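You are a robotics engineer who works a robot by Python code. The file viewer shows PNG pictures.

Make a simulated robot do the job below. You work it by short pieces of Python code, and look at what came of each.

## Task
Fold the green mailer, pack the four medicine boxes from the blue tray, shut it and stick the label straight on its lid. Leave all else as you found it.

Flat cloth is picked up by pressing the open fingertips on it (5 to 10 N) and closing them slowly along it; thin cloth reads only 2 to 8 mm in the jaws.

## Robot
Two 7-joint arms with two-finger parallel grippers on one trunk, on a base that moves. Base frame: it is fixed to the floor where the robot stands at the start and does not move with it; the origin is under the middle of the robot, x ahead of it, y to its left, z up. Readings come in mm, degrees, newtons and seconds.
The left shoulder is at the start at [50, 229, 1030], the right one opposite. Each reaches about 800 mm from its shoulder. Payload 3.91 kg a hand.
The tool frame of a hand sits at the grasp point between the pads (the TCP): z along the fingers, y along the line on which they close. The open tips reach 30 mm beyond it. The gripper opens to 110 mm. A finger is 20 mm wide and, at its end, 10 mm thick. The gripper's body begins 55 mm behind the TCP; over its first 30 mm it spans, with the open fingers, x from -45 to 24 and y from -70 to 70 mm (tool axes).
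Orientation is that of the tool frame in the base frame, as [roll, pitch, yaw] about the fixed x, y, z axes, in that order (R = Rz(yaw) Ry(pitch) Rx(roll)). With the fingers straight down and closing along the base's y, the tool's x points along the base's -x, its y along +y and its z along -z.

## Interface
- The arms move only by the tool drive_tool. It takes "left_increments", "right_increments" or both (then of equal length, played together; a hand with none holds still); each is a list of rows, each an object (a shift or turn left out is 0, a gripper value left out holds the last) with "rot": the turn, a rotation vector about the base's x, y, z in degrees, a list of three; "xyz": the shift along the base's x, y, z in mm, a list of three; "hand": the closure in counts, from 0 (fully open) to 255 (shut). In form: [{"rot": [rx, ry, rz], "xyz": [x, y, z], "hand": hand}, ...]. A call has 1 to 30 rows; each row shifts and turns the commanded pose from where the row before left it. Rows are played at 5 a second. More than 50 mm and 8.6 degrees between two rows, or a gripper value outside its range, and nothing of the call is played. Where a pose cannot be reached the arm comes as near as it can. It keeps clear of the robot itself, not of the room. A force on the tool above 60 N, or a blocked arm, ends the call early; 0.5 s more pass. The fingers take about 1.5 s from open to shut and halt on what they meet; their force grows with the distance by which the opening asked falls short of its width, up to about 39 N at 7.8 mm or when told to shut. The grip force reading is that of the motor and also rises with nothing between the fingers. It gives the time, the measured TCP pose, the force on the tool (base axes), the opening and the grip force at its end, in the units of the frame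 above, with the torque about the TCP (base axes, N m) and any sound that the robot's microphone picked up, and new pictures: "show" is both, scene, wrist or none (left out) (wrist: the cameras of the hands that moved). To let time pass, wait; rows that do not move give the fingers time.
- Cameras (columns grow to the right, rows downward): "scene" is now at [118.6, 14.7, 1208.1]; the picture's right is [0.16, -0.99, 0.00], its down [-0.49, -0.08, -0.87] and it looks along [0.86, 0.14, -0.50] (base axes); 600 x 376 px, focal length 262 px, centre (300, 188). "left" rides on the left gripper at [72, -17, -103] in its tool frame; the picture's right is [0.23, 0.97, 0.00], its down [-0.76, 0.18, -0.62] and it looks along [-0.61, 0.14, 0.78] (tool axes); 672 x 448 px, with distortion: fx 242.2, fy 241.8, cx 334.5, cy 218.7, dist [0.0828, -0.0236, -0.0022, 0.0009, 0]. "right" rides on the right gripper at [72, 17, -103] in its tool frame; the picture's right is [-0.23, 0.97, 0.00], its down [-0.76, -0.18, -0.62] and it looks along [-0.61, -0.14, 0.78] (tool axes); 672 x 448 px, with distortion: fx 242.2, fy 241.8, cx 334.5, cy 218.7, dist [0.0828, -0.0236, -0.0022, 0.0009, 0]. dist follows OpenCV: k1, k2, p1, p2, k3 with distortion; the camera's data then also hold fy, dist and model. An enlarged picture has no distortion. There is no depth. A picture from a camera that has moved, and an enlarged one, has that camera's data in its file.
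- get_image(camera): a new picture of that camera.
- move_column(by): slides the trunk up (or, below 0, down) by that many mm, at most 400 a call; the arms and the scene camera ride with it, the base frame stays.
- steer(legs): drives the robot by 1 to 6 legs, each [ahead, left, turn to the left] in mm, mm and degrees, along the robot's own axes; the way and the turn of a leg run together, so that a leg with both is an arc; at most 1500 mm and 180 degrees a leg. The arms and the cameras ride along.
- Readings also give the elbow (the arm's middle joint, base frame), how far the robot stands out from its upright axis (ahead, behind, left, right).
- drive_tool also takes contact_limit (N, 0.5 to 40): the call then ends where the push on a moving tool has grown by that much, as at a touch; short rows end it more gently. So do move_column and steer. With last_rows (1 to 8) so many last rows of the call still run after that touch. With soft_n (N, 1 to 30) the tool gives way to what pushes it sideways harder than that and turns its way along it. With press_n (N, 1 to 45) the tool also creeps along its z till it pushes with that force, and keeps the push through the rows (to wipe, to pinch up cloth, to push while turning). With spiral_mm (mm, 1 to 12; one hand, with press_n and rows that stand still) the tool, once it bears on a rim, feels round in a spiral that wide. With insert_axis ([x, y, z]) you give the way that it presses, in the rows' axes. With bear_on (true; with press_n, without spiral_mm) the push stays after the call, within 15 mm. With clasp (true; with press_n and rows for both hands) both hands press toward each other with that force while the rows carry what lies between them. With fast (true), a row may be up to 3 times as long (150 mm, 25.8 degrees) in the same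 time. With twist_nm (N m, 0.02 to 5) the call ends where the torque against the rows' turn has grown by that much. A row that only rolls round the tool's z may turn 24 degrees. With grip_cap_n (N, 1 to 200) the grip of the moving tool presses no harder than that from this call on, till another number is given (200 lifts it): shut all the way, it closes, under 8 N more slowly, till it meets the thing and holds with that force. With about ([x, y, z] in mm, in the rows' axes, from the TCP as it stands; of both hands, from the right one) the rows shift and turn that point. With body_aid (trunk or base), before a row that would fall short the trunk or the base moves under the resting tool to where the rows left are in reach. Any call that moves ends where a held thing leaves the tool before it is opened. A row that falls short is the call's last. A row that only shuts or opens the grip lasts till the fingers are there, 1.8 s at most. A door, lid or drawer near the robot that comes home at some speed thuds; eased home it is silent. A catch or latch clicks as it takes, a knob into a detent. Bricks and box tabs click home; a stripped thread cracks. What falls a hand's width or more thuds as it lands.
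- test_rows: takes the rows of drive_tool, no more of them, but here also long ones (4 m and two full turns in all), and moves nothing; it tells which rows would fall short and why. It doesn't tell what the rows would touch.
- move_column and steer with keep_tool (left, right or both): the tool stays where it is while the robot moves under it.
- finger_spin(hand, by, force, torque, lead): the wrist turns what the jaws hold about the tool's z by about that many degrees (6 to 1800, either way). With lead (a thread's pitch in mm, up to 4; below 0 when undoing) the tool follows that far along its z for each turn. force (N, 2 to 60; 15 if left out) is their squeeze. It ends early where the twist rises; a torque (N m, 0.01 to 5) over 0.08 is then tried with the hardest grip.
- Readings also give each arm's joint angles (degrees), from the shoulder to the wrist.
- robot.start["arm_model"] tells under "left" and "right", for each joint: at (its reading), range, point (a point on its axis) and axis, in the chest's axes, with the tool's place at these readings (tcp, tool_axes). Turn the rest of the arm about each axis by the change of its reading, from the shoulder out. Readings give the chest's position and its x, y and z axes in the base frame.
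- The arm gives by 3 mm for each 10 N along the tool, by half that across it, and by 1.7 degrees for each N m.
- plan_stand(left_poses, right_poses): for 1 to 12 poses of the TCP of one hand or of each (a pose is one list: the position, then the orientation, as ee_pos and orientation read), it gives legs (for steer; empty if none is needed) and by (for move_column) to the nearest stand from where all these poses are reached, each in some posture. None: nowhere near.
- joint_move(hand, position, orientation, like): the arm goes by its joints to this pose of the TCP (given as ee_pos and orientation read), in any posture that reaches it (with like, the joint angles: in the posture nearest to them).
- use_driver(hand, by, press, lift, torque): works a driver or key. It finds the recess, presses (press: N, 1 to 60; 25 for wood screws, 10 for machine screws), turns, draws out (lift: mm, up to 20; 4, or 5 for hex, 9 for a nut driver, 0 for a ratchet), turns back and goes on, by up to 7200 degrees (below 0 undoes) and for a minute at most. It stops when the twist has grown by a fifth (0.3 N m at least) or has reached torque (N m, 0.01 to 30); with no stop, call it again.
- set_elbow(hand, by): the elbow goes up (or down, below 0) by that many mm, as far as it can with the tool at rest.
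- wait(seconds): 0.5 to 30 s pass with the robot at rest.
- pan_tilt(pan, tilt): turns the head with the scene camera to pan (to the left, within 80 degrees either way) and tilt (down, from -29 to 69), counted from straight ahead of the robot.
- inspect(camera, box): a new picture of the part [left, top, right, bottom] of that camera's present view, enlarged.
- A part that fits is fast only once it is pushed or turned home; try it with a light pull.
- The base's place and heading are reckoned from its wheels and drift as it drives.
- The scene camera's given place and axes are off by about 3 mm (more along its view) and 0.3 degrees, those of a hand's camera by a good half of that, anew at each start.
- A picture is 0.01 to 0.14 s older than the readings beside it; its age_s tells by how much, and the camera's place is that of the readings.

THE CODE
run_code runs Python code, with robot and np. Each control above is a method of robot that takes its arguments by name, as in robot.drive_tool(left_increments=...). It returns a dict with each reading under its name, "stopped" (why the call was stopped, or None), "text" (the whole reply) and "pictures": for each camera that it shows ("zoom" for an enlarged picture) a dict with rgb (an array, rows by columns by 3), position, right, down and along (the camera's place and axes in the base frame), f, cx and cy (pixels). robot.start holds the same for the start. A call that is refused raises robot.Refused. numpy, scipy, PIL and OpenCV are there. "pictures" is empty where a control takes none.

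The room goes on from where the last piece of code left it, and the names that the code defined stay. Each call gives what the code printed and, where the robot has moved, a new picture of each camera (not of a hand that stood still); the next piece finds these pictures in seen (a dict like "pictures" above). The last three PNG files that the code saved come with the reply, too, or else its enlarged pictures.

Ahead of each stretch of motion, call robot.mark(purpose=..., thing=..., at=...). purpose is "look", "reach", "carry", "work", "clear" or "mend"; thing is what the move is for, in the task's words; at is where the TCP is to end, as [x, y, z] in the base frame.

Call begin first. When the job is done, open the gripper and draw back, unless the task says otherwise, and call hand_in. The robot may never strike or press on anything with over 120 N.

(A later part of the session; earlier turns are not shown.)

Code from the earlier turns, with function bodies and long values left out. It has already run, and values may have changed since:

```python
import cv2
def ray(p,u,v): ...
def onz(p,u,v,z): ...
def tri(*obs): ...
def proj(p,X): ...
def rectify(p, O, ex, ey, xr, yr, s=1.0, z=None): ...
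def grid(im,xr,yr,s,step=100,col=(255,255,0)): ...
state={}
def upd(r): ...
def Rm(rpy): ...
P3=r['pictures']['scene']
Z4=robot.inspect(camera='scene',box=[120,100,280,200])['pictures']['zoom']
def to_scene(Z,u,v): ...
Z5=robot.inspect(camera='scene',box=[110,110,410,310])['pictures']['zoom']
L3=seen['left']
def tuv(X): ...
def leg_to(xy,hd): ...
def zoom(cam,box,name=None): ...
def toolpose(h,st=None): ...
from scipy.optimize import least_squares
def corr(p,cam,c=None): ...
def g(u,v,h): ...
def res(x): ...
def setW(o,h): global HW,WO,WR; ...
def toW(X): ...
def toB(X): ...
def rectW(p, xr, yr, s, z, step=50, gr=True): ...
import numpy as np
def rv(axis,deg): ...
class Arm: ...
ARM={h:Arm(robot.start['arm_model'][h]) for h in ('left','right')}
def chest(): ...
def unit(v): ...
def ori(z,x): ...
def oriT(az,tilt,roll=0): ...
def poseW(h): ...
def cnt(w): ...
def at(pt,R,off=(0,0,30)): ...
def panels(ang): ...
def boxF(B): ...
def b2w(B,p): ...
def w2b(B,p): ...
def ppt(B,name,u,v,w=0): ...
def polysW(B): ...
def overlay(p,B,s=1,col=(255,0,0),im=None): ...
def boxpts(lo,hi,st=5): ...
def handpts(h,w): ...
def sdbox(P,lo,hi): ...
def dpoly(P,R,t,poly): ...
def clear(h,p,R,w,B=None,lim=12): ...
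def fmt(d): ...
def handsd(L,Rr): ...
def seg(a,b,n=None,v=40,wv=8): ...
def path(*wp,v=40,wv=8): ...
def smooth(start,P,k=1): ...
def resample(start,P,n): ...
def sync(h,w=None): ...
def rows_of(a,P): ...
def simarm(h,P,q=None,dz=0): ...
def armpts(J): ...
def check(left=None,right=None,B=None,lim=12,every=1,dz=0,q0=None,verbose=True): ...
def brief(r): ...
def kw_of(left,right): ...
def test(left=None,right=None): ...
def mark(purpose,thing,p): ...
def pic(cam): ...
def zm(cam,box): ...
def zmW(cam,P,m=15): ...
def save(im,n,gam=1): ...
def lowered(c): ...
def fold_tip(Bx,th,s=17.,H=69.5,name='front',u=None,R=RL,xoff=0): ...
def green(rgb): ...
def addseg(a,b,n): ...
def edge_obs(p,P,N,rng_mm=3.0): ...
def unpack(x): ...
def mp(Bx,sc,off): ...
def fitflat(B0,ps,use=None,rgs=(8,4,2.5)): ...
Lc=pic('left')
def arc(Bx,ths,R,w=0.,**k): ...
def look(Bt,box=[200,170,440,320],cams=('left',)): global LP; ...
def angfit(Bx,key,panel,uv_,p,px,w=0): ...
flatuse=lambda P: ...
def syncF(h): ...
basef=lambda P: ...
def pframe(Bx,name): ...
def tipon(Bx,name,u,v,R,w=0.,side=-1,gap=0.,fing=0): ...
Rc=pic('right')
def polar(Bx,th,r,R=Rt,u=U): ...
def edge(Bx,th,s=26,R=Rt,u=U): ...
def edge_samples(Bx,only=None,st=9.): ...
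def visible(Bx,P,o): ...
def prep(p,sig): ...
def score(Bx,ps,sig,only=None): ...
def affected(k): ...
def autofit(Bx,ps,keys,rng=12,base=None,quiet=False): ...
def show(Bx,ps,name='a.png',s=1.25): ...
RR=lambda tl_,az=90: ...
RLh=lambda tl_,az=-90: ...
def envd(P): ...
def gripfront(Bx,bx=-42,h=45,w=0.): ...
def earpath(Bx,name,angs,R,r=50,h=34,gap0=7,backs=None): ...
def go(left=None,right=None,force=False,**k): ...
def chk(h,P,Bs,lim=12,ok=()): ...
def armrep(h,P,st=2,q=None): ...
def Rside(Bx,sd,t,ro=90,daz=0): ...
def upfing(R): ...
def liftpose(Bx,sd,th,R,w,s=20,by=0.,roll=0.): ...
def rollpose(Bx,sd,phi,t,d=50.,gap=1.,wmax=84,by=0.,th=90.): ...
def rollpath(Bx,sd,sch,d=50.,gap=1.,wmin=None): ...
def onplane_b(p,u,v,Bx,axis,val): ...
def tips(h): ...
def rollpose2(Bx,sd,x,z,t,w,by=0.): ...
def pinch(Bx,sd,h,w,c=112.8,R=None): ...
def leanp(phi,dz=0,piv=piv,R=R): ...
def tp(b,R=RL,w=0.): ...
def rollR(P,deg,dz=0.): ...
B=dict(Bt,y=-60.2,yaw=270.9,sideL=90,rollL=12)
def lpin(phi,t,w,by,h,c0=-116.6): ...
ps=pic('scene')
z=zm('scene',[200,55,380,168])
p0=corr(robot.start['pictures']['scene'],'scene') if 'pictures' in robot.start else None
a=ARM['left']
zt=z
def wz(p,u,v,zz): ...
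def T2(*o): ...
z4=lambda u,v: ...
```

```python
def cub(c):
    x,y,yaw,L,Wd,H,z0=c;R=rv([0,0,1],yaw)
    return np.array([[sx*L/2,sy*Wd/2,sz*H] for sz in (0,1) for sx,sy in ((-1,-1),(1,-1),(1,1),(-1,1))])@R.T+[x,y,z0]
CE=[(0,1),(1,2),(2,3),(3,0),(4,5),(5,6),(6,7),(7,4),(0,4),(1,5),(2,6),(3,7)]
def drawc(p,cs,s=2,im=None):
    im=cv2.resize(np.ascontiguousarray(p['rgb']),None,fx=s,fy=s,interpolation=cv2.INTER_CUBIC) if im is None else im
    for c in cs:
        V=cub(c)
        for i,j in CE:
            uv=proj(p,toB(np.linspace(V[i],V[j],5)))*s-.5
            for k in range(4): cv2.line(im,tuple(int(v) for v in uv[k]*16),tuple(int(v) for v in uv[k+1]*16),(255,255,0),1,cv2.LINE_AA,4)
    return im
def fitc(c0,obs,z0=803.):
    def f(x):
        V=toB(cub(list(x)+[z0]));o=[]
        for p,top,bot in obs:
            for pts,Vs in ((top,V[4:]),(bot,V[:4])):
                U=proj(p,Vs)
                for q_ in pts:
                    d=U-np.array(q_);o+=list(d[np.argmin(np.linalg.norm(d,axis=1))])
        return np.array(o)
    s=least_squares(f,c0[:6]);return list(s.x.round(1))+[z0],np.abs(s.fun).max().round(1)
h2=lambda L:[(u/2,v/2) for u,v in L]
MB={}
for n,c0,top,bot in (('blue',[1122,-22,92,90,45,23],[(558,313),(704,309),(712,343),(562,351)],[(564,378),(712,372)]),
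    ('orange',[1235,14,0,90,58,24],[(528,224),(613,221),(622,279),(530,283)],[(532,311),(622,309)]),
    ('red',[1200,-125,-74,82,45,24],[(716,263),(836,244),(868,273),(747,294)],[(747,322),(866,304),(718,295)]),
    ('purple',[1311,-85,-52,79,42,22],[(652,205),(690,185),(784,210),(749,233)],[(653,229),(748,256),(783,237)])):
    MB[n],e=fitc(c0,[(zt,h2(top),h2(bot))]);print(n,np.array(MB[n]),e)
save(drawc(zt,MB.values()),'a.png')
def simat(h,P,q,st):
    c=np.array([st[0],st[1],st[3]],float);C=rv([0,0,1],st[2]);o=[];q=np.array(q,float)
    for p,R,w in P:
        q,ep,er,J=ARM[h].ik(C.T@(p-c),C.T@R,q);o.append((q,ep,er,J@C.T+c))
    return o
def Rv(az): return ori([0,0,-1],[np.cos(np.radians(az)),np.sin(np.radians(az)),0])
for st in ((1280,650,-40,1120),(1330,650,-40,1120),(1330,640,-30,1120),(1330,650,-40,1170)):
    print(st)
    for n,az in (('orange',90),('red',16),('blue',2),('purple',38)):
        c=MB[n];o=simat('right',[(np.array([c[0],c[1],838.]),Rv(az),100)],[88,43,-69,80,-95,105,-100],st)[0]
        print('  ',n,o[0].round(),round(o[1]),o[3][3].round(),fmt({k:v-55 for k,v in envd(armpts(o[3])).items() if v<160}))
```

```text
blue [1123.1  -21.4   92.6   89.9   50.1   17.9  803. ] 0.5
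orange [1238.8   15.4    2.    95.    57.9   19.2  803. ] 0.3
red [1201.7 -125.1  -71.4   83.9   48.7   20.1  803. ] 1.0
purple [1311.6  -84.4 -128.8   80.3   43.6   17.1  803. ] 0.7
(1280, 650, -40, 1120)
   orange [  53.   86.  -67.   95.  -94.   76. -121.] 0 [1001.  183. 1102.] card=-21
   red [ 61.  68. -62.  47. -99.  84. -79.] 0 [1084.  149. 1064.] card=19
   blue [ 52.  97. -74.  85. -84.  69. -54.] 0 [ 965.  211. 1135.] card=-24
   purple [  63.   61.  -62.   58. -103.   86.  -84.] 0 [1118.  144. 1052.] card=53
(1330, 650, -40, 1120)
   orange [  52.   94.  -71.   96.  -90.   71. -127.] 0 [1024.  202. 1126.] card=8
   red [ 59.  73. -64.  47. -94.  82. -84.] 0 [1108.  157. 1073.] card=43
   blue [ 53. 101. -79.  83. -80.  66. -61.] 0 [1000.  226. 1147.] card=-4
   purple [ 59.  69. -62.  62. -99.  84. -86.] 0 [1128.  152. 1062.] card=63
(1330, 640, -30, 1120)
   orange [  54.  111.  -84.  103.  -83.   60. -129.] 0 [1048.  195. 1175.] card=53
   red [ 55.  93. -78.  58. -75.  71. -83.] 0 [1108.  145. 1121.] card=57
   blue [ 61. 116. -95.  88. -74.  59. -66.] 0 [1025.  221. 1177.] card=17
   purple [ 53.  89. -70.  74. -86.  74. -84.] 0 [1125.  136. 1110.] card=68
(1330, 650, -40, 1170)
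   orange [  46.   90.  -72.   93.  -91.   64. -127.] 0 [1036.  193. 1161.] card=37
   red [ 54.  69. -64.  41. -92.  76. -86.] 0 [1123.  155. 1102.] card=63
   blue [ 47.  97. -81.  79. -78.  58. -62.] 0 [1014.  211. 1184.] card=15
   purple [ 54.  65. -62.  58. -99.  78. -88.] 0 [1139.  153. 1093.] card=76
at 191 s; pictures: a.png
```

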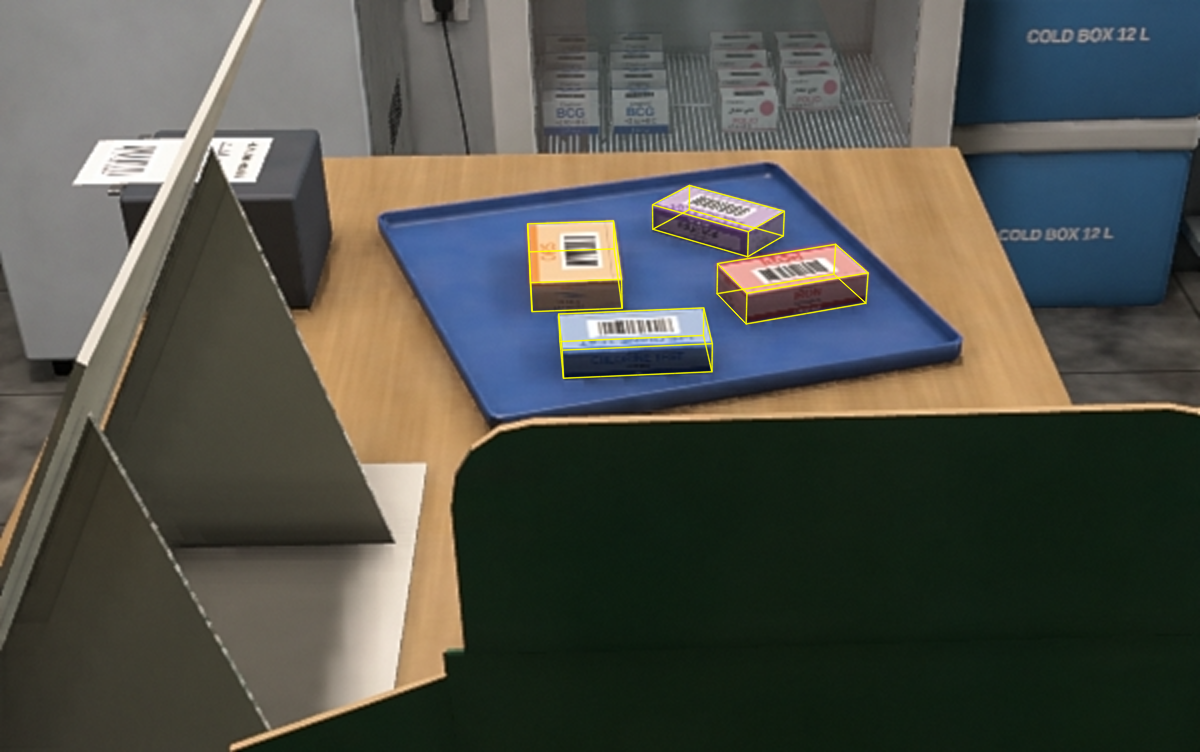

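```python
MB['purple'][2]=51.2
def r2w(st,p): return rv([0,0,1],st[2])@np.array([p[0],p[1],0.])+[st[0],st[1],p[2]]
c,C=chest();print(toW(c),np.degrees(np.arctan2(*(WR.T@C[:,0])[[1,0]])))
pL,RLc=poseW('left');gL=(w2b(B,pL),boxF(B)[0].T@RLc)
for st in ((1400,655,-38,1170),(1400,650,-30,1170),(1400,650,-30,1200)):
    print(st)
    for n,az in (('orange',92),('red',18.6),('blue',2.6),('purple',-38.8)):
        c=MB[n];o=simat('right',[(np.array([c[0],c[1],z_]),Rv(az),100) for z_ in (960,837.)],[60,60,-65,80,-95,90,-100],st)[-1]
        print('  ',n,o[0].round(),round(o[1]),o[3][3].round(),fmt({k:v-55 for k,v in envd(armpts(o[3])).items() if v<190}))
    m=r2w(st,(385,-190,890));Bm=dict(B,x=m[0],y=m[1],z=890,yaw=st[2]-90)
    print('  mailer',m.round())
    o=simat('left',[(b2w(Bm,gL[0]),boxF(Bm)[0]@gL[1],0)],state['left_joint angles'],st)[0];print('  L',o[0].round(),round(o[1]),o[3][3].round())
    for by_,h_ in ((-35,34),(20,34),(20,130)):
        o=simat('right',[(b2w(Bm,[35,by_,h_]),Rv(st[2]+180),0)],[60,60,-65,100,-95,90,-120],st)[0];print('  R',o[0].round(),round(o[1]),o[3][3].round())
```

```text
[  -0.7    0.3 1119.8] -2.6206196731875746
(1400, 655, -38, 1170)
   orange [  48.  100.  -83.   91.  -83.   55. -141.] 0 [1090.  215. 1195.] card=89
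   red [  48.   75.  -63.   34.  -84.   74. -100.] 0 [1180.  163. 1110.] card=120
   blue [ 48. 102. -91.  72. -65.  53. -79.] 0 [1083.  222. 1199.] card=48
   purple [ 49.  77. -66.  60. -90.  72. -18.] 0 [1171.  165. 1119.] card=114
  mailer [1586.  268.  890.]
  L [  75.    2.  -93.  106. -136.   98.  -78.] 0 [1811.  612. 1090.]
  R [  61.   60.  -69.  128. -104.   95. -115.] 0 [1261.  145. 1092.]
  R [  64.   54.  -69.  116. -104.   96. -122.] 0 [1293.  144. 1089.]
  R [  76.   53.  -65.  116.  -92.  106. -119.] 0 [1306.  136. 1130.]
(1400, 650, -30, 1170)
   orange [  52.  111.  -96.   94.  -77.   48. -144.] 0 [1116.  206. 1224.] card=118
   red [  44.   89.  -84.   42.  -58.   63. -103.] 0 [1192.  148. 1151.] 
   blue [  57.  111. -108.   73.  -57.   49.  -85.] 0 [1110.  211. 1217.] card=62
   purple [ 45.  91. -76.  67. -76.  62. -19.] 0 [1185.  151. 1164.] 
  mailer [1638.  293.  890.]
  L [  75.    2.  -93.  106. -136.   98.  -78.] 0 [1813.  664. 1090.]
  R [  61.   60.  -69.  128. -104.   95. -115.] 0 [1333.  126. 1092.]
  R [  64.   54.  -69.  116. -104.   96. -122.] 0 [1365.  129. 1089.]
  R [  76.   53.  -65.  116.  -92.  106. -119.] 0 [1379.  123. 1130.]
(1400, 650, -30, 1200)
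   orange [  49.  107.  -98.   91.  -75.   43. -145.] 0 [1130.  192. 1244.] card=131
   red [  40.   84.  -86.   36.  -54.   61. -106.] 0 [1206.  144. 1161.] 
   blue [  56.  107. -114.   70.  -52.   44.  -88.] 0 [1122.  197. 1233.] card=70
   purple [ 42.  88. -77.  64. -74.  58. -20.] 0 [1195.  147. 1180.] 
  mailer [1638.  293.  890.]
  L [  72.    2.  -96.  104. -140.   95.  -78.] 0 [1808.  668. 1103.]
  R [  58.   59.  -71.  126. -109.   92. -116.] 0 [1331.  129. 1112.]
  R [  61.   54.  -71.  114. -108.   92. -123.] 0 [1363.  132. 1108.]
  R [  72.   54.  -66.  116.  -96.  103. -120.] 0 [1374.  124. 1146.]
at 191 s; pictures: none, as the robot has not moved
```

```python
st0=(-0.7,0.3,-2.62,1120)
ps=zmW('scene',np.vstack(list(polysW(B).values())),m=6)
B=autofit(dict(B,front=86,back=87),[ps],['x','y','yaw','back','lid','tuck','front'],rng=4,base=['base','front','back'])
l0=sync('left',0.);r0=sync('right',0.)
print(tips('left'),tips('right'))
gL=(w2b(B,l0[0]),boxF(B)[0].T@l0[1])
def holdL(Bx): return (b2w(Bx,gL[0]),boxF(Bx)[0]@gL[1],0.)
m=r2w(st0,(385,-155,825));Bc=dict(B,x=m[0],y=m[1],z=825.,yaw=st0[2]+270+0.)
def mixB(a,b,s,sz=None): return dict(a,**{k:a[k]+(b[k]-a[k])*(s if (k!='z' or sz is None) else sz) for k in ('x','y','z','yaw')})
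rz=r0[1][:,2]
rT=(r2w(st0,(320,-350,985)),Rv(st0[2]+150),108.)
r1=(r0[0],r0[1],22.);r2=(r0[0]-rz*40,r0[1],26.);r3=(r0[0]-rz*80+[0,0,5],r0[1],30.)
Rp=[r1,r2,r3]+seg(r3,rT,n=7)
Bs=[B]*4+[mixB(B,Bc,s,sz) for s,sz in ((0.02,.45),(.15,.85),(.4,1),(.68,1),(.9,1),(1,1))]
Lp=[holdL(b) for b in Bs]
check(left=Lp,right=Rp,B=Bs,lim=10,every=3);test(left=Lp,right=Rp)
```

```text
{'x': 412.3, 'y': -59.7, 'z': 802.5, 'yaw': 269.9, 'front': 84.8, 'back': 84.6, 'frontR': 90, 'frontL': 90, 'lid': 3.7, 'backR': 90, 'backL': 90, 'tuck': -1.5, 'sideR': 90, 'rollR': 180, 'sideL': 90, 'dustL': -1.8, 'rollL': 180, 'dustR': 2.9}
[array([-116.3,   20.7,   10.8]), array([-106.9,   20.7,   10.8])] [array([108.6,  11.8,  11.6]), array([117.3,  11.9,  11.7])]
l 0 [417  52 839] q [  73   29  -98  121 -142   89  -81] el [ 333  350 1037]  f+:spineL=-1 f-:spineL=-1 f-:innerL=-1 body:innerL=-0 f+:backL=-0 f+:frontL=-0 f+:sideL=0 body:spineL=1 body:sideL=1 body:frontL=1 f-:backL=1 f-:frontL=1 f+:innerL=3 f-:sideL=4 f+:base=6 f-:base=6 f+:table=8 f-:table=8
l 1 [417  52 839] q [  73   29  -98  121 -142   89  -81] el [ 333  350 1037]  f+:spineL=-1 f-:spineL=-1 f-:innerL=-1 body:innerL=-0 f+:backL=-0 f+:frontL=-0 f+:sideL=0 body:spineL=1 body:sideL=1 body:frontL=1 f-:backL=1 f-:frontL=1 f+:innerL=3 f-:sideL=4 f+:base=6 f-:base=6 f+:table=8 f-:table=8
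l 2 [417  52 839] q [  73   29  -98  121 -142   89  -81] el [ 333  350 1037]  f+:spineL=-1 f-:spineL=-1 f-:innerL=-1 body:innerL=-0 f+:backL=-0 f+:frontL=-0 f+:sideL=0 body:spineL=1 body:sideL=1 body:frontL=1 f-:backL=1 f-:frontL=1 f+:innerL=3 f-:sideL=4 f+:base=6 f-:base=6 f+:table=8 f-:table=8
l 3 [417  52 839] q [  73   29  -98  121 -142   89  -81] el [ 333  350 1037]  f+:spineL=-1 f-:spineL=-1 f-:innerL=-1 body:innerL=-0 f+:backL=-0 f+:frontL=-0 f+:sideL=0 body:spineL=1 body:sideL=1 body:frontL=1 f-:backL=1 f-:frontL=1 f+:innerL=3 f-:sideL=4 f+:base=6 f-:base=6 f+:table=8 f-:table=8
l 4 [417  50 849] q [  74   29  -97  122 -141   90  -81] el [ 335  348 1041]  f+:spineL=-1 f-:spineL=-1 f-:innerL=-1 body:innerL=-0 f+:backL=-0 f+:frontL=-0 f+:sideL=0 body:spineL=1 body:sideL=1 body:frontL=1 f-:backL=1 f-:frontL=1 f+:innerL=3 f-:sideL=4 f+:base=6 f-:base=6
l 5 [413  35 858] q [  75   26  -96  122 -140   92  -81] el [ 341  334 1043]  f+:spineL=-1 f-:spineL=-1 f-:innerL=-1 body:innerL=-0 f+:backL=-0 f+:frontL=-0 f+:sideL=0 body:spineL=1 body:sideL=1 body:frontL=1 f-:backL=1 f-:frontL=1 f+:innerL=3 f-:sideL=4 f+:base=6 f-:base=6
l 6 [405   7 861] q [  75   21  -95  119 -139   94  -79] el [ 350  305 1040]  f+:spineL=-1 f-:spineL=-1 f-:innerL=-1 body:innerL=-0 f+:backL=-0 f+:frontL=-0 f+:sideL=0 body:spineL=1 body:sideL=1 body:frontL=1 f-:backL=1 f-:frontL=1 f+:innerL=3 f-:sideL=4 f+:base=6 f-:base=6
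l 7 [397 -25 861] q [  75   15  -95  116 -139   96  -78] el [ 356  273 1037]  f+:spineL=-1 f-:spineL=-1 f-:innerL=-1 body:innerL=-0 f+:backL=-0 f+:frontL=-0 f+:sideL=0 body:spineL=1 body:sideL=1 body:frontL=1 f-:backL=1 f-:frontL=1 f+:innerL=3 f-:sideL=4 f+:base=6 f-:base=6
l 8 [390 -50 861] q [  74   10  -95  113 -138   97  -77] el [ 358  247 1035]  f+:spineL=-1 f-:spineL=-1 f-:innerL=-1 body:innerL=-0 f+:backL=-0 f+:frontL=-0 f+:sideL=0 body:spineL=1 body:sideL=1 body:frontL=1 f-:backL=1 f-:frontL=1 f+:innerL=3 f-:sideL=4 f+:base=6 f-:base=6
l 9 [387 -61 861] q [  74    8  -96  112 -138   97  -76] el [ 358  235 1035]  f+:spineL=-1 f-:spineL=-1 f-:innerL=-1 body:innerL=-0 f+:backL=-0 f+:frontL=-0 f+:sideL=0 body:spineL=1 body:sideL=1 body:frontL=1 f-:backL=1 f-:frontL=1 f+:innerL=3 f-:sideL=4 f+:base=6 f-:base=6
r 0 [ 408 -172  840] q [  49   47  -72  129 -150   87 -108] el [ 204 -452  978]  body:sideR=-1 body:spineR=0 body:innerR=1 body:frontR=2 f+:innerR=4 f-:sideR=6 f+:spineR=6 f+:base=6 f-:spineR=7 f+:table=9 f-:frontR=9 f-:backR=9 f-:table=9
r 1 [ 387 -172  873] q [  51   48  -69  136 -146   93 -107] el [ 205 -456  986]  f+:innerR=7 f-:sideR=8 f+:spineR=8 f-:spineR=9
r 2 [ 365 -172  912] q [  54   48  -66  142 -140  100 -104] el [ 213 -457  998]  
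r 5 [ 339 -254  943] q [  56   65  -52  141 -112  100 -101] el [ 156 -510 1048]  
r 6 [ 330 -282  954] q [  57   70  -49  139 -104   99 -102] el [ 132 -522 1066]  arm:chandle=16
r 7 [ 321 -309  964] q [  57   76  -47  136  -96  100 -103] el [ 109 -531 1083]  arm:chandle=6
r 8 [ 312 -337  975] q [  58   81  -46  133  -89  100 -105] el [  87 -537 1098]  arm:chandle=-4
r 9 [ 303 -364  985] q [  59   85  -45  129  -84  102 -107] el [  68 -540 1110]  arm:chandle=-12
every row is in reach
at 191 s; pictures: scene, 389_zoom.png
```

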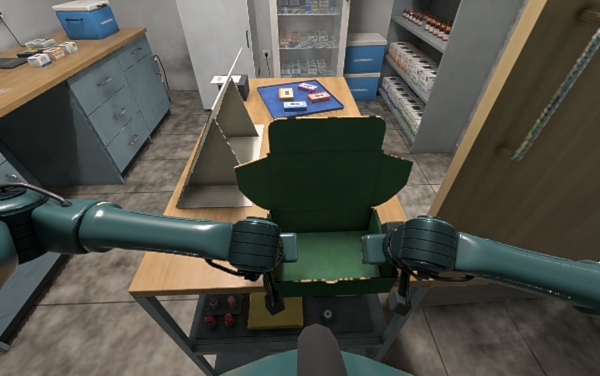

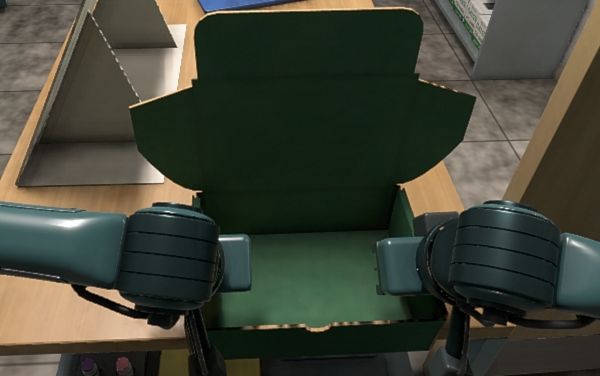

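```python
rT=(r2w(st0,(392,-275,965)),Rv(st0[2]+166),108.)
r3=(r0[0]-rz*72+[4,0,12],r0[1],30.)
Rp=[r1,r2,r3]+seg(r3,rT,n=7)
Rp=Rp[:2]+smooth(r2,Rp[2:])
Rp=[(p,R,w) for (p,R,_),w in zip(Rp,(22,26,30,42,56,70,84,98,108,108))]
chk('right',Rp,Bs,lim=14);armrep('right',Rp,3);print([round(handsd(a,b)) for a,b in zip(Lp,Rp)]);test(left=Lp,right=Rp)
```

```text
0 [ 408. -172.  840.] body:sideR=-1 body:spineR=0 body:innerR=1 body:frontR=2 f+:innerR=4 f-:sideR=6 f+:spineR=6 f+:base=6 f-:spineR=7 f+:table=9 f-:frontR=9 f-:backR=9 f-:table=9 f-:base=10 f+:backR=11 f+:frontR=11 f+:sideR=13
1 [ 387. -172.  873.] f+:innerR=7 f-:sideR=8 f+:spineR=8 f-:spineR=9 f-:frontR=11 f+:frontR=13
2 [ 377. -176.  905.] f+:innerR=5 f+:spineR=6 f+:frontR=12 f+:sideR=14
3 [ 374. -189.  920.] f+:spineR=13
4 [ 375. -206.  927.] f+:spineR=11 f+:sideR=12 f+:innerR=12
5 [ 376. -223.  935.] f+:spineR=9 f+:innerR=10 f+:sideR=11
0 [  49   47  -72  129 -150   87 -108] [ 204. -452.  978.]  
3 [  56   50  -62  139 -131  100 -106] [ 210. -466. 1010.]  
6 [  62   57  -57  130 -109  101 -108] [ 193. -490. 1044.]  
9 [  71   62  -60  118  -92  105 -113] [ 180. -504. 1076.] chandle=33 
[95, 95, 101, 116, 129, 130, 118, 104, 94, 101]
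every row is in reach
at 191 s; pictures: scene
```

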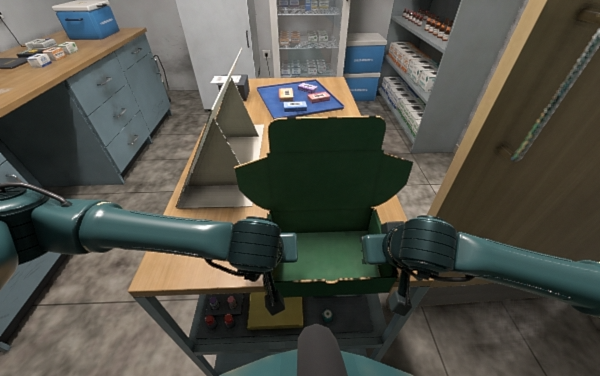

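```python
r3=(r0[0]-rz*72+[4,0,18],r0[1],34.)
mark('clear','right side wall of the mailer',r3)
r=go(left=[l0]*3,right=[r1,r2,r3],grip_cap_n=200)
z=zmW('scene',b2w(B,[[110,-75,0],[110,60,0],[110,-75,80],[40,0,0]]),m=6)
save(cv2.resize(z['rgb'],None,fx=1.6,fy=1.6,interpolation=cv2.INTER_CUBIC),'c.png',0.55)
```

```text
t 193.1 
  left [417.6  51.8 838.7] err [ 0.2 -0.1 -0.1] 0.3deg F [-0.1  0.4  4.5] w 8.8 g 38.9 q [  73   29  -98  121 -143   89  -81] el [ 330  348 1037]
  right [ 374.7 -169.6  920.2] err [1.  2.2 1.8] 0.7deg F [ 0.6 -0.2 -0.2] w 34.5 g 0.1 q [  56   48  -66  140 -138  100 -105] el [ 219 -456 1006]
  > stops so far: 1
at 193 s; pictures: scene, right, c.png
```

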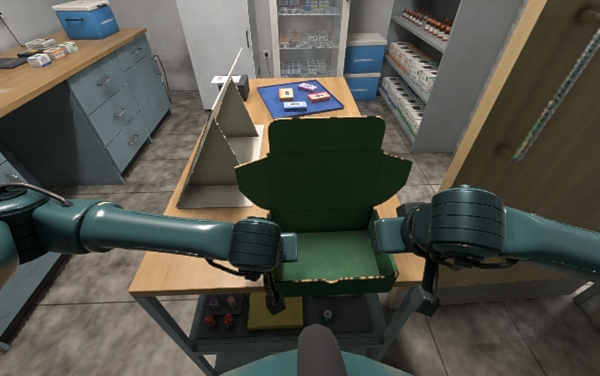

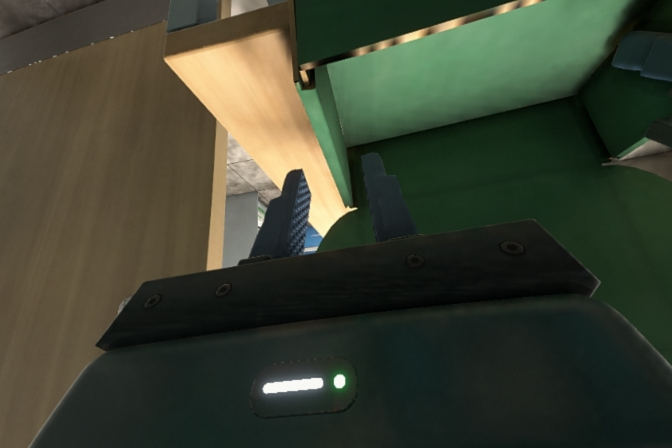

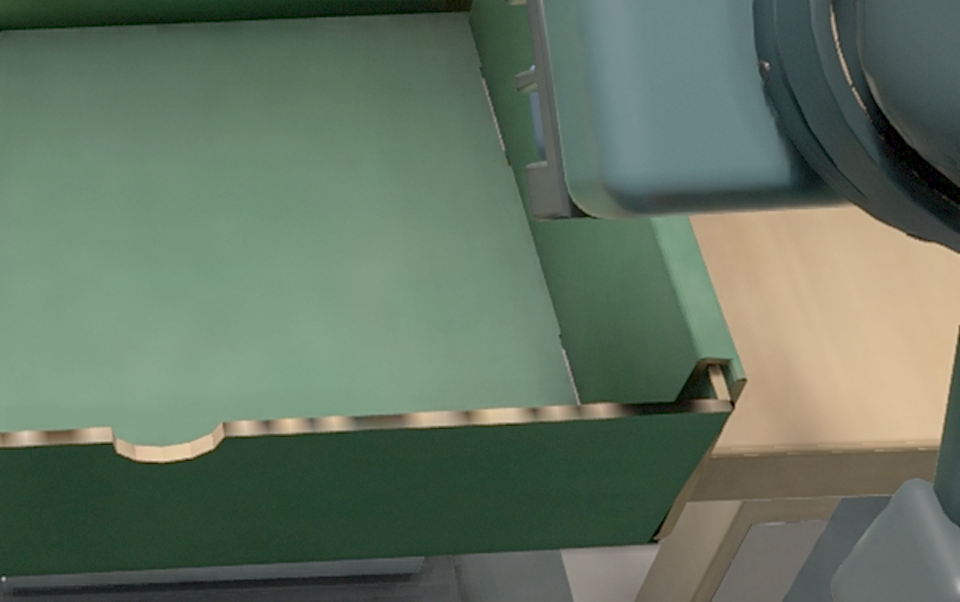

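```python
Bs=[mixB(B,Bc,s,sz) for s,sz in ((0.0,.25),(0.05,.6),(.2,.9),(.43,1),(.68,1),(.89,1),(1,1))]
Lp=[holdL(b) for b in Bs]
Rp=seg(r3,rT,n=7);Rp=[(p+[0,0,d],R,w) for (p,R,w),d in zip(Rp,(8,12,12,10,7,3,0))]
chk('right',Rp,Bs,lim=14)
mark('carry','green mailer',Lp[-1])
r=go(left=Lp,right=Rp)
print(r['left_ft_torque'])
B=Bc
ps=zmW('scene',np.vstack(list(polysW(B).values())),m=6);pr=pic('right')
show(B,[ps,pr],'a.png',1.4)
```

```text
t 195.1 
  left [385.4 -58.9 861.5] err [-1.3  2.1  0.2] 0.9deg F [ 0.2 -0.2 -1.3] w 8.8 g 39.0 q [  74    8  -96  112 -140   97  -75] el [ 358  235 1034]
  right [ 377.1 -292.9  967.5] err [-1.2 -0.6  2.5] 0.5deg F [-0.2 -0.1  0.4] w 107.7 g 0.2 q [  67   62  -56  118  -93  106 -113] el [ 179 -505 1071]
  > stops so far: 1
[0.05, 0.1, -0.03]
at 195 s; pictures: scene, right, left, a.png
```

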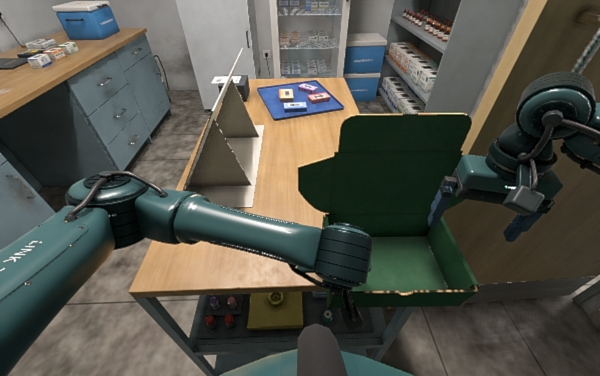

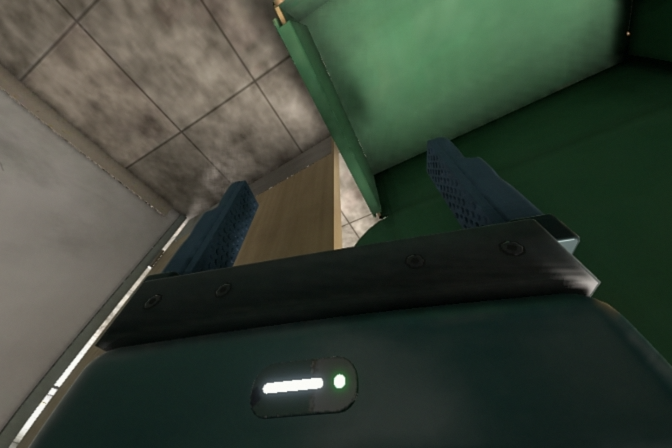

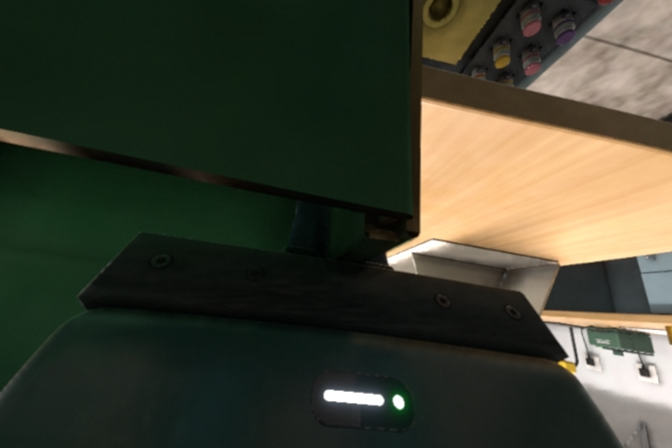

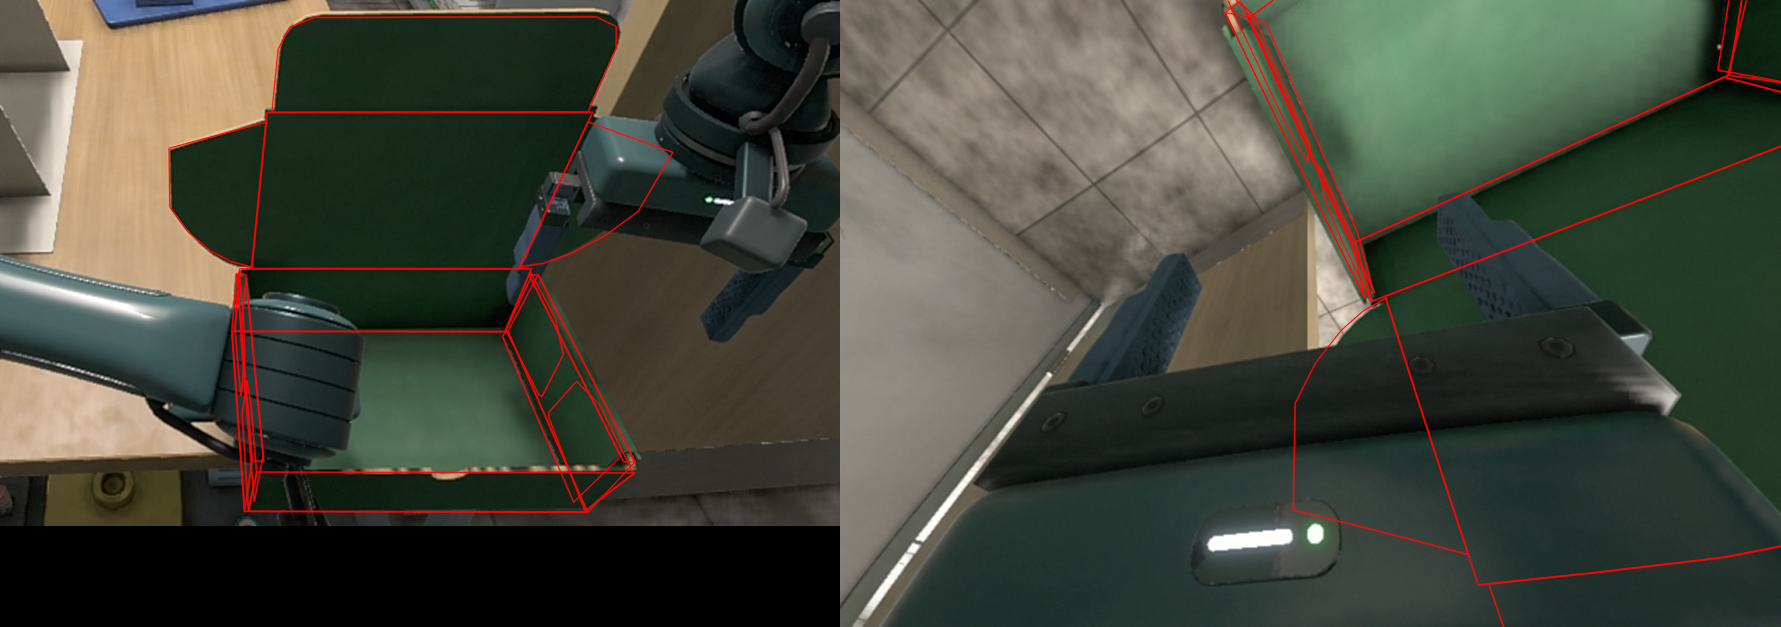

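```python
REF_full=pic('scene');REF_far=zm('scene',[200,55,360,155]);REF_disp=zm('scene',[195,55,295,118]);REF_near=zm('scene',[110,130,430,330])
W0=([467.1,-447.4],48.2)
def stand():
    c,C=chest();cw=toW(c);v=WR.T@C[:,0];return (cw[0],cw[1],np.degrees(np.arctan2(v[1],v[0])),cw[2])
def legs_to(wps,st=None):
    st=stand() if st is None else st;x,y,hd=st[:3];o=[]
    for X,Y,H in wps:
        d=rv([0,0,1],-hd)[:2,:2]@[X-x,Y-y];th=np.radians(H-hd)
        if abs(th)>1e-3: d=np.linalg.solve(np.array([[np.sin(th),-(1-np.cos(th))],[1-np.cos(th),np.sin(th)]])/th,d)
        o.append([round(float(d[0]),1),round(float(d[1]),1),round(float(H-hd),2)]);x,y,hd=X,Y,H
    return o
def Bheld():
    p,R=poseW('left');Rb=R@gL[1].T;t=p-Rb@gL[0]
    return dict(B,x=t[0],y=t[1],z=t[2],yaw=np.degrees(np.arctan2(Rb[1,0],Rb[0,0]))%360)
L=legs_to([(20,780,-2.62),(1020,785,-2.62)]);print(L)
stT=(1400,655,-38,1170)
mark('carry','green mailer',r2w(stT,(388,-41,911)))
r=upd(robot.move_column(by=50))
r=upd(robot.steer(legs=L));sync('left');sync('right');brief(r);print(stand())
```

```text
[[-16.2, 780.2, -0.01], [998.7, 50.7, 0.0]]
t 207.2 STOP: stopped in leg 1: the robot was blocked (the scanner: something stands in the base's way); the commanded pose is now the measured one
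  left [401.5 654.5 912.4] err [0. 0. 0.] 0.0deg F [ 0.3 -0.6 -1.6] w 8.8 g 38.9 q [  74    8  -95  112 -139   98  -76] el [ 372  947 1082]
  right [ 392.9  421.1 1016. ] err [0. 0. 0.] 0.0deg F [ 0.5 -0.2 -1.1] w 107.7 g 0.1 q [  69   62  -58  118  -92  106 -113] el [ 197  210 1121]
  > stops so far: 2
  > stopped in leg 1: the robot was blocked (the scanner: something stands in the base's way); the commanded pose is now the measured one
(np.float64(14.62660658733504), np.float64(713.8380155047357), np.float64(-2.3977494375494657), np.float64(1170.6))
at 207 s; pictures: scene, right, left, 406_zoom.png, 407_zoom.png, 408_zoom.png
```

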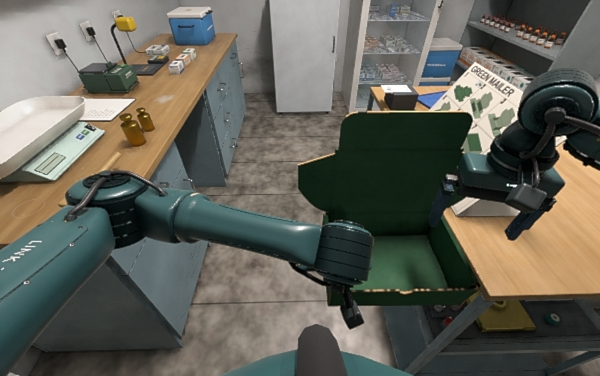

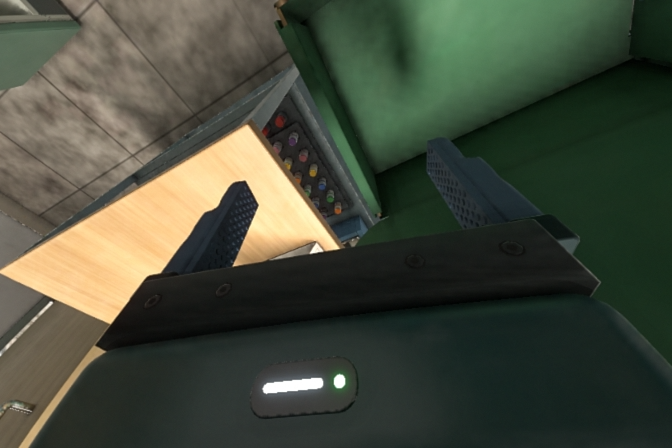

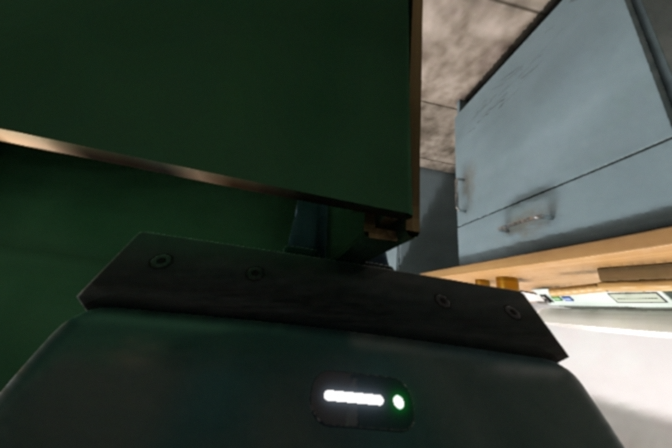

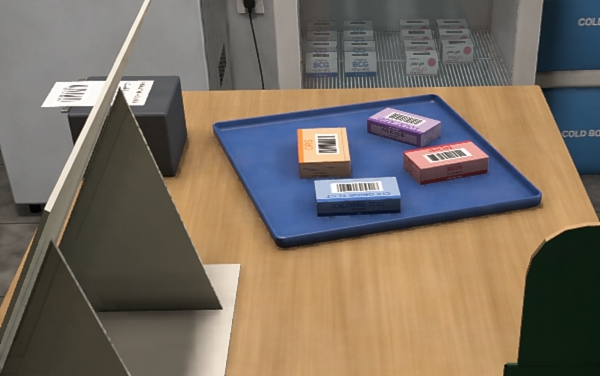

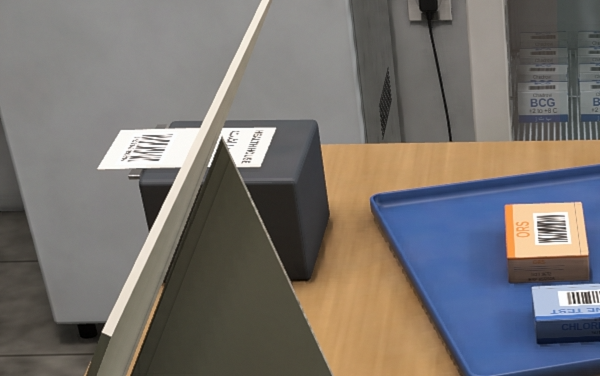

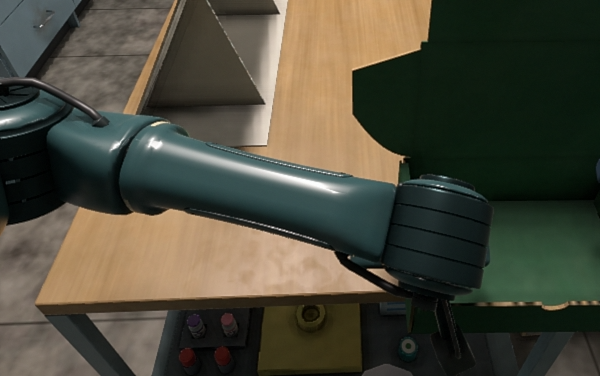

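```python
ps=pic('scene');pr=pic('right')
save(cv2.resize(ps['rgb'],None,fx=3,fy=3,interpolation=cv2.INTER_CUBIC),'a.png',0.7)
for n,(u,v,zz) in dict(c1=(183,348,0),c2=(36,350,0),c3=(198,281,0),c4=(228,196,0),c5=(246,113,0),top1=(237,33,780),top2=(100,175,780),top3=(0,250,780),tabNL=(490,297,800),tabFL=(370,87,800)).items(): print(n,wz(ps,u,v,zz).round(),end='; ')
print('tabNL R',wz(pr,249,123,800),'tabNR',wz(pr,0,271,800))
print(r['text'][-900:])
```

```text
c1 [ 537. 1233.    0.]; c2 [ 555. 1895.    0.]; c3 [ 863. 1246.    0.]; c4 [1526. 1192.    0.]; c5 [2842. 1211.    0.]; top1 [2819. 1177.  780.]; top2 [ 828. 1355.  780.]; top3 [ 536. 1451.  780.]; tabNL [361. 312. 800.]; tabFL [1480.  297.  800.]; tabNL R [364.8 314.  800. ] tabNR [ 357.2 -276.3  800. ]
orque: [0.03, 0.09, -0.01]
left_opening: 8.8
left_gripper_force: 38.9
left_joint angles: [73.8, 7.7, -95.3, 112.2, -139.2, 97.6, -75.9]
left_elbow: [9.0, 461.7, 1081.6]
right_ee_pos: [415.1, 126.2, 1016.0]
right_orientation: [179.8, -0.3, -148.0]
right_wrist_force: [0.5, 0.2, -1.1]
right_ft_torque: [0.01, 0.02, -0.01]
right_opening: 107.7
right_gripper_force: 0.1
right_joint angles: [68.8, 62.2, -57.5, 118.5, -91.9, 106.4, -113.0]
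right_elbow: [441.4, -160.6, 1120.7]
trunk travel left (down, up): [-390.0, 113.0]
robot x, y, heading: [-54.5, 38.7, 45.9]
stands out: [439.0, 295.0, 308.0, 566.0]
chest position: [-55.3, 39.3, 1170.6]
chest axes: [[0.6971, 0.7169, -0.0001], [-0.7169, 0.6971, 0.0], [0.0001, 0.0, 1.0]]
head pan, tilt: [-0.1, 42.1]
stops so far: 2
stopped in leg 1: the robot was blocked (the scanner: something stands in the base's way); the commanded pose is now the measured one
at 207 s; pictures: a.png
```

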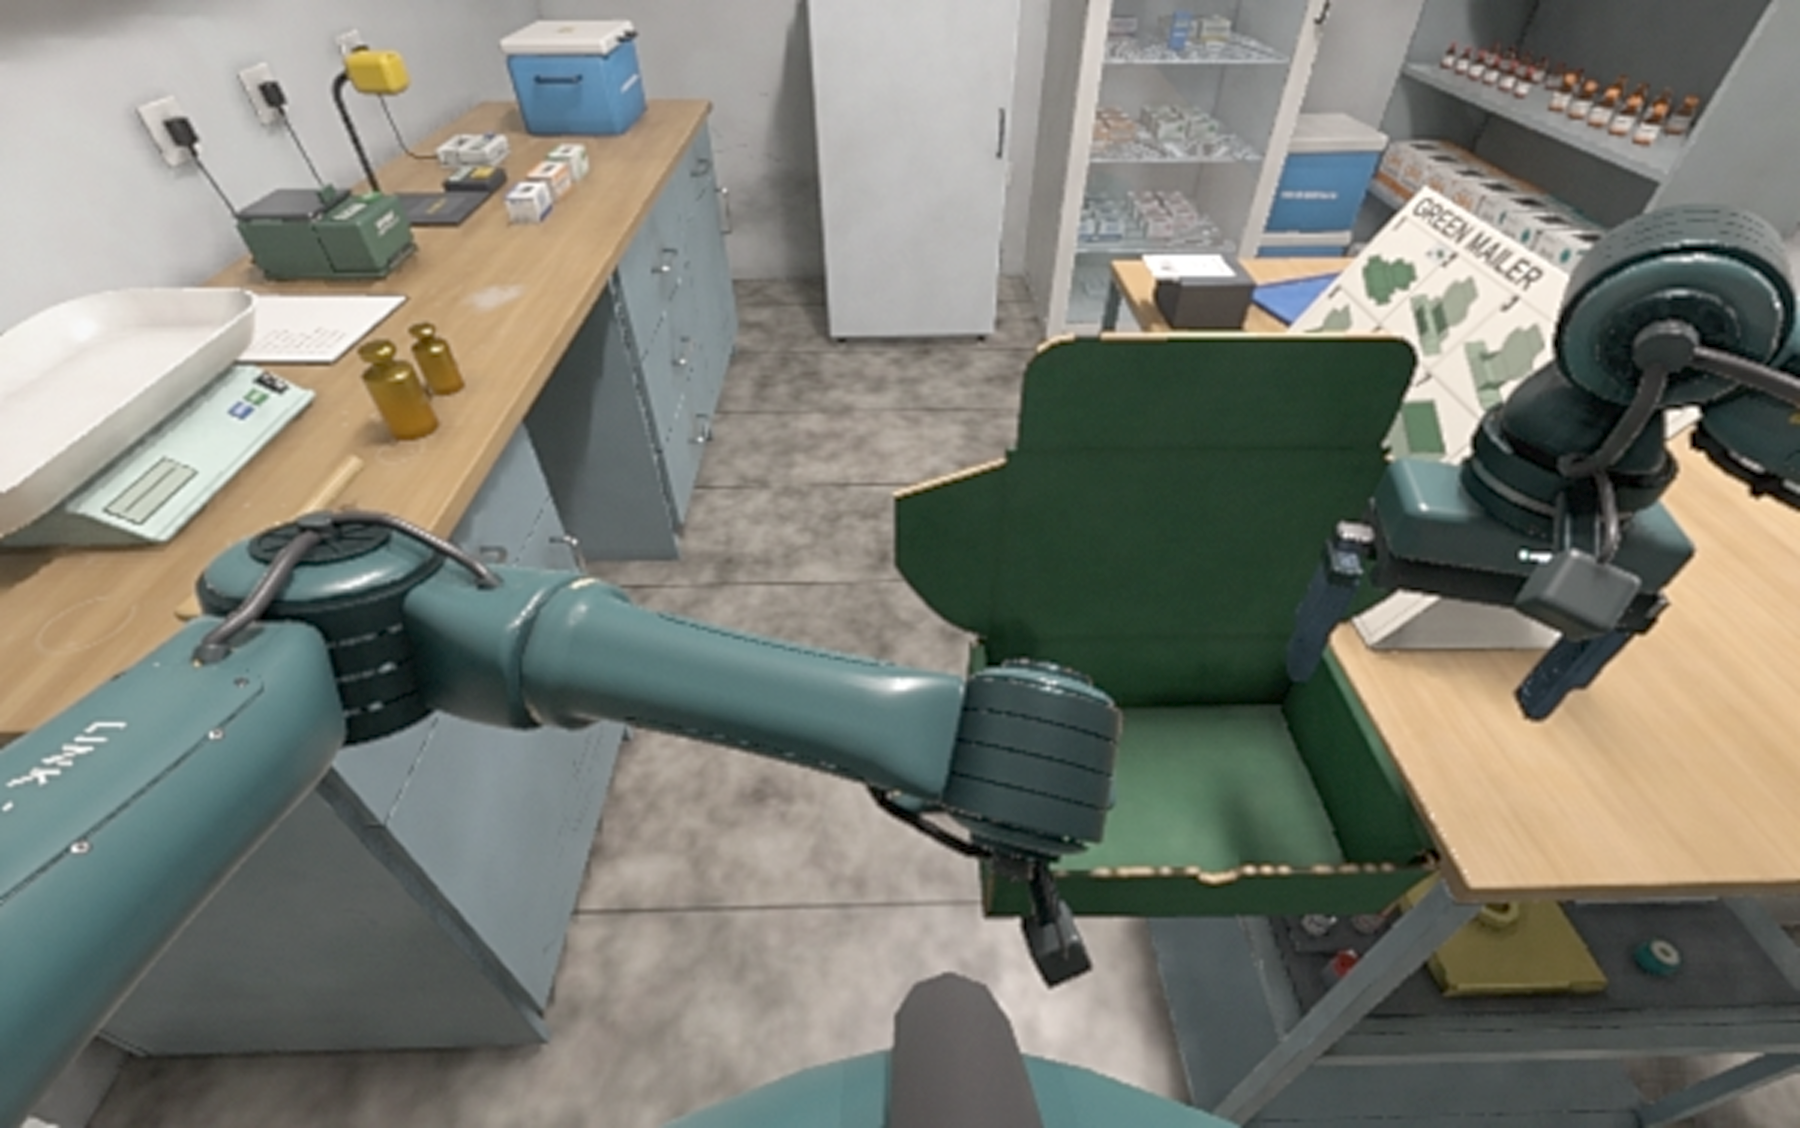

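```python
ims=[rectW(p_,(-100,500),(-450,450),0.9,zz,step=100) for p_,zz in ((Rc,200),(Lc,200))]
print([i.shape for i in ims])
save(np.hstack([Rc['rgb'],Lc['rgb']]),'a.png',0.7)
save(np.hstack(ims),'b.png',0.7)
```

```text
[(540, 810, 3), (540, 810, 3)]
at 207 s; pictures: a.png, b.png
```

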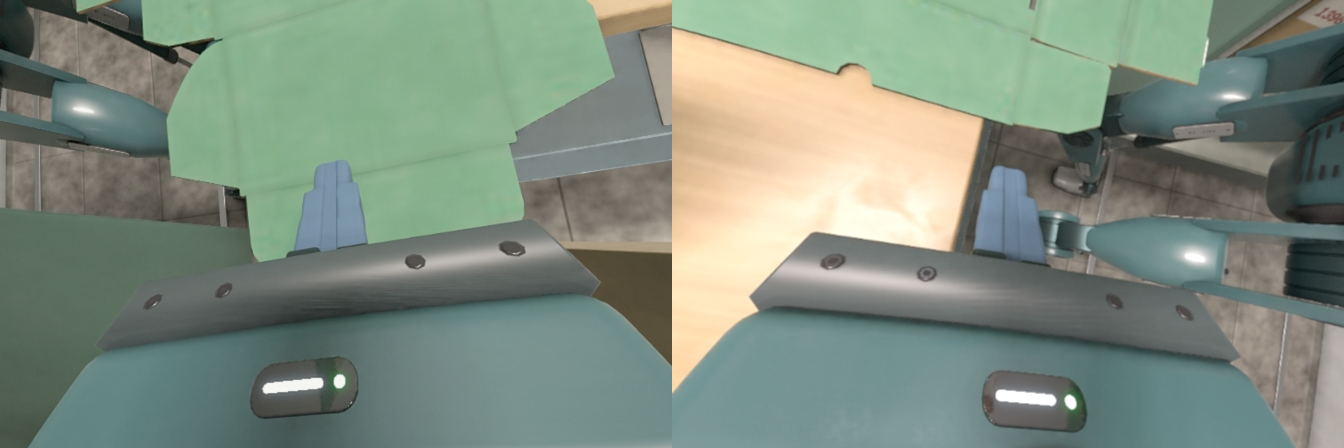

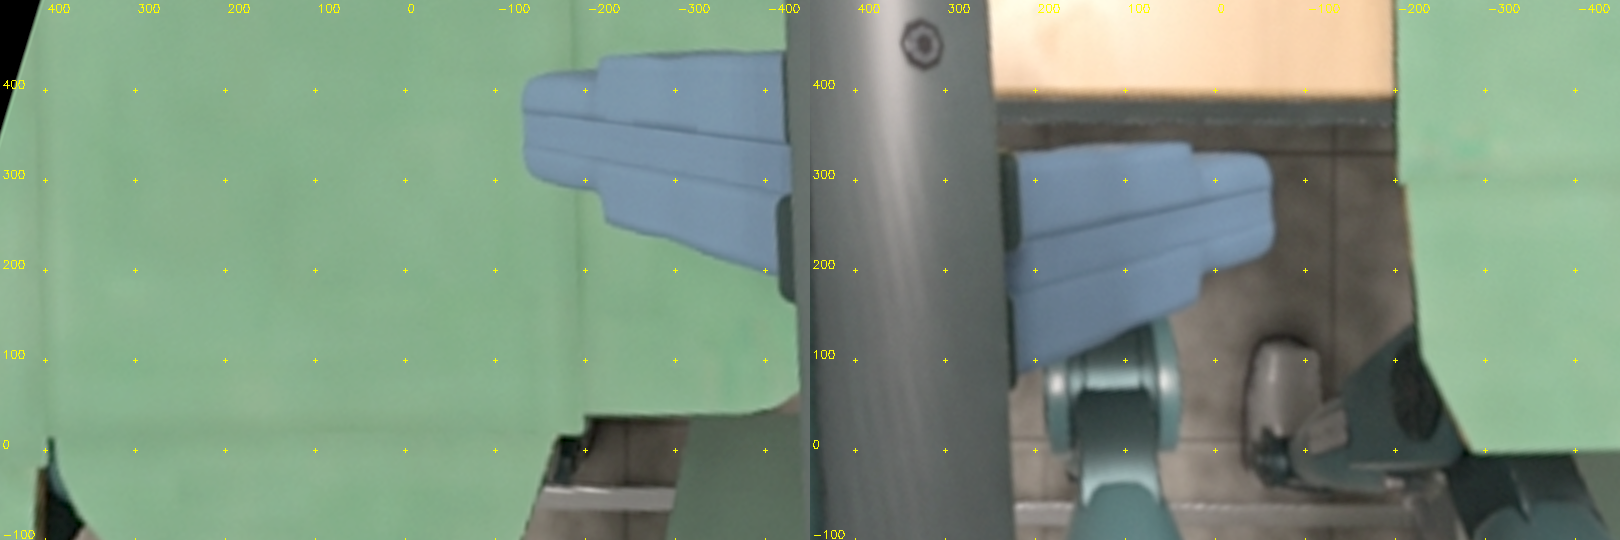

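```python
L=legs_to([(320,712,-2.4),(1030,765,-2.4),(1400,640,-37)]);print(L)
stT=(1400,640,-37,1170)
mark('carry','green mailer',r2w(stT,(388,-41,911)))
r=upd(robot.steer(legs=L));sync('left');sync('right');brief(r);print(np.round(stand(),1))
```

```text
[[305.2, 10.9, -0.0], [707.2, 82.7, 0.0], [396.5, 7.1, -34.6]]
t 215.0 
  left [1673.9  364.9  912. ] err [0. 0. 0.] 0.0deg F [ 0.4  0.5 -1.5] w 8.8 g 39.4 q [  74    8  -95  112 -139   98  -76] el [1822  623 1082]
  right [1531.6  179.6 1017. ] err [0. 0. 0.] 0.0deg F [ 0.4 -0.2 -0.1] w 107.7 g 0.0 q [  69   62  -58  118  -92  106 -113] el [1251  121 1122]
  > stops so far: 2
[1391.4  636.8  -37.6 1170. ]
at 215 s; pictures: scene, right, left
```

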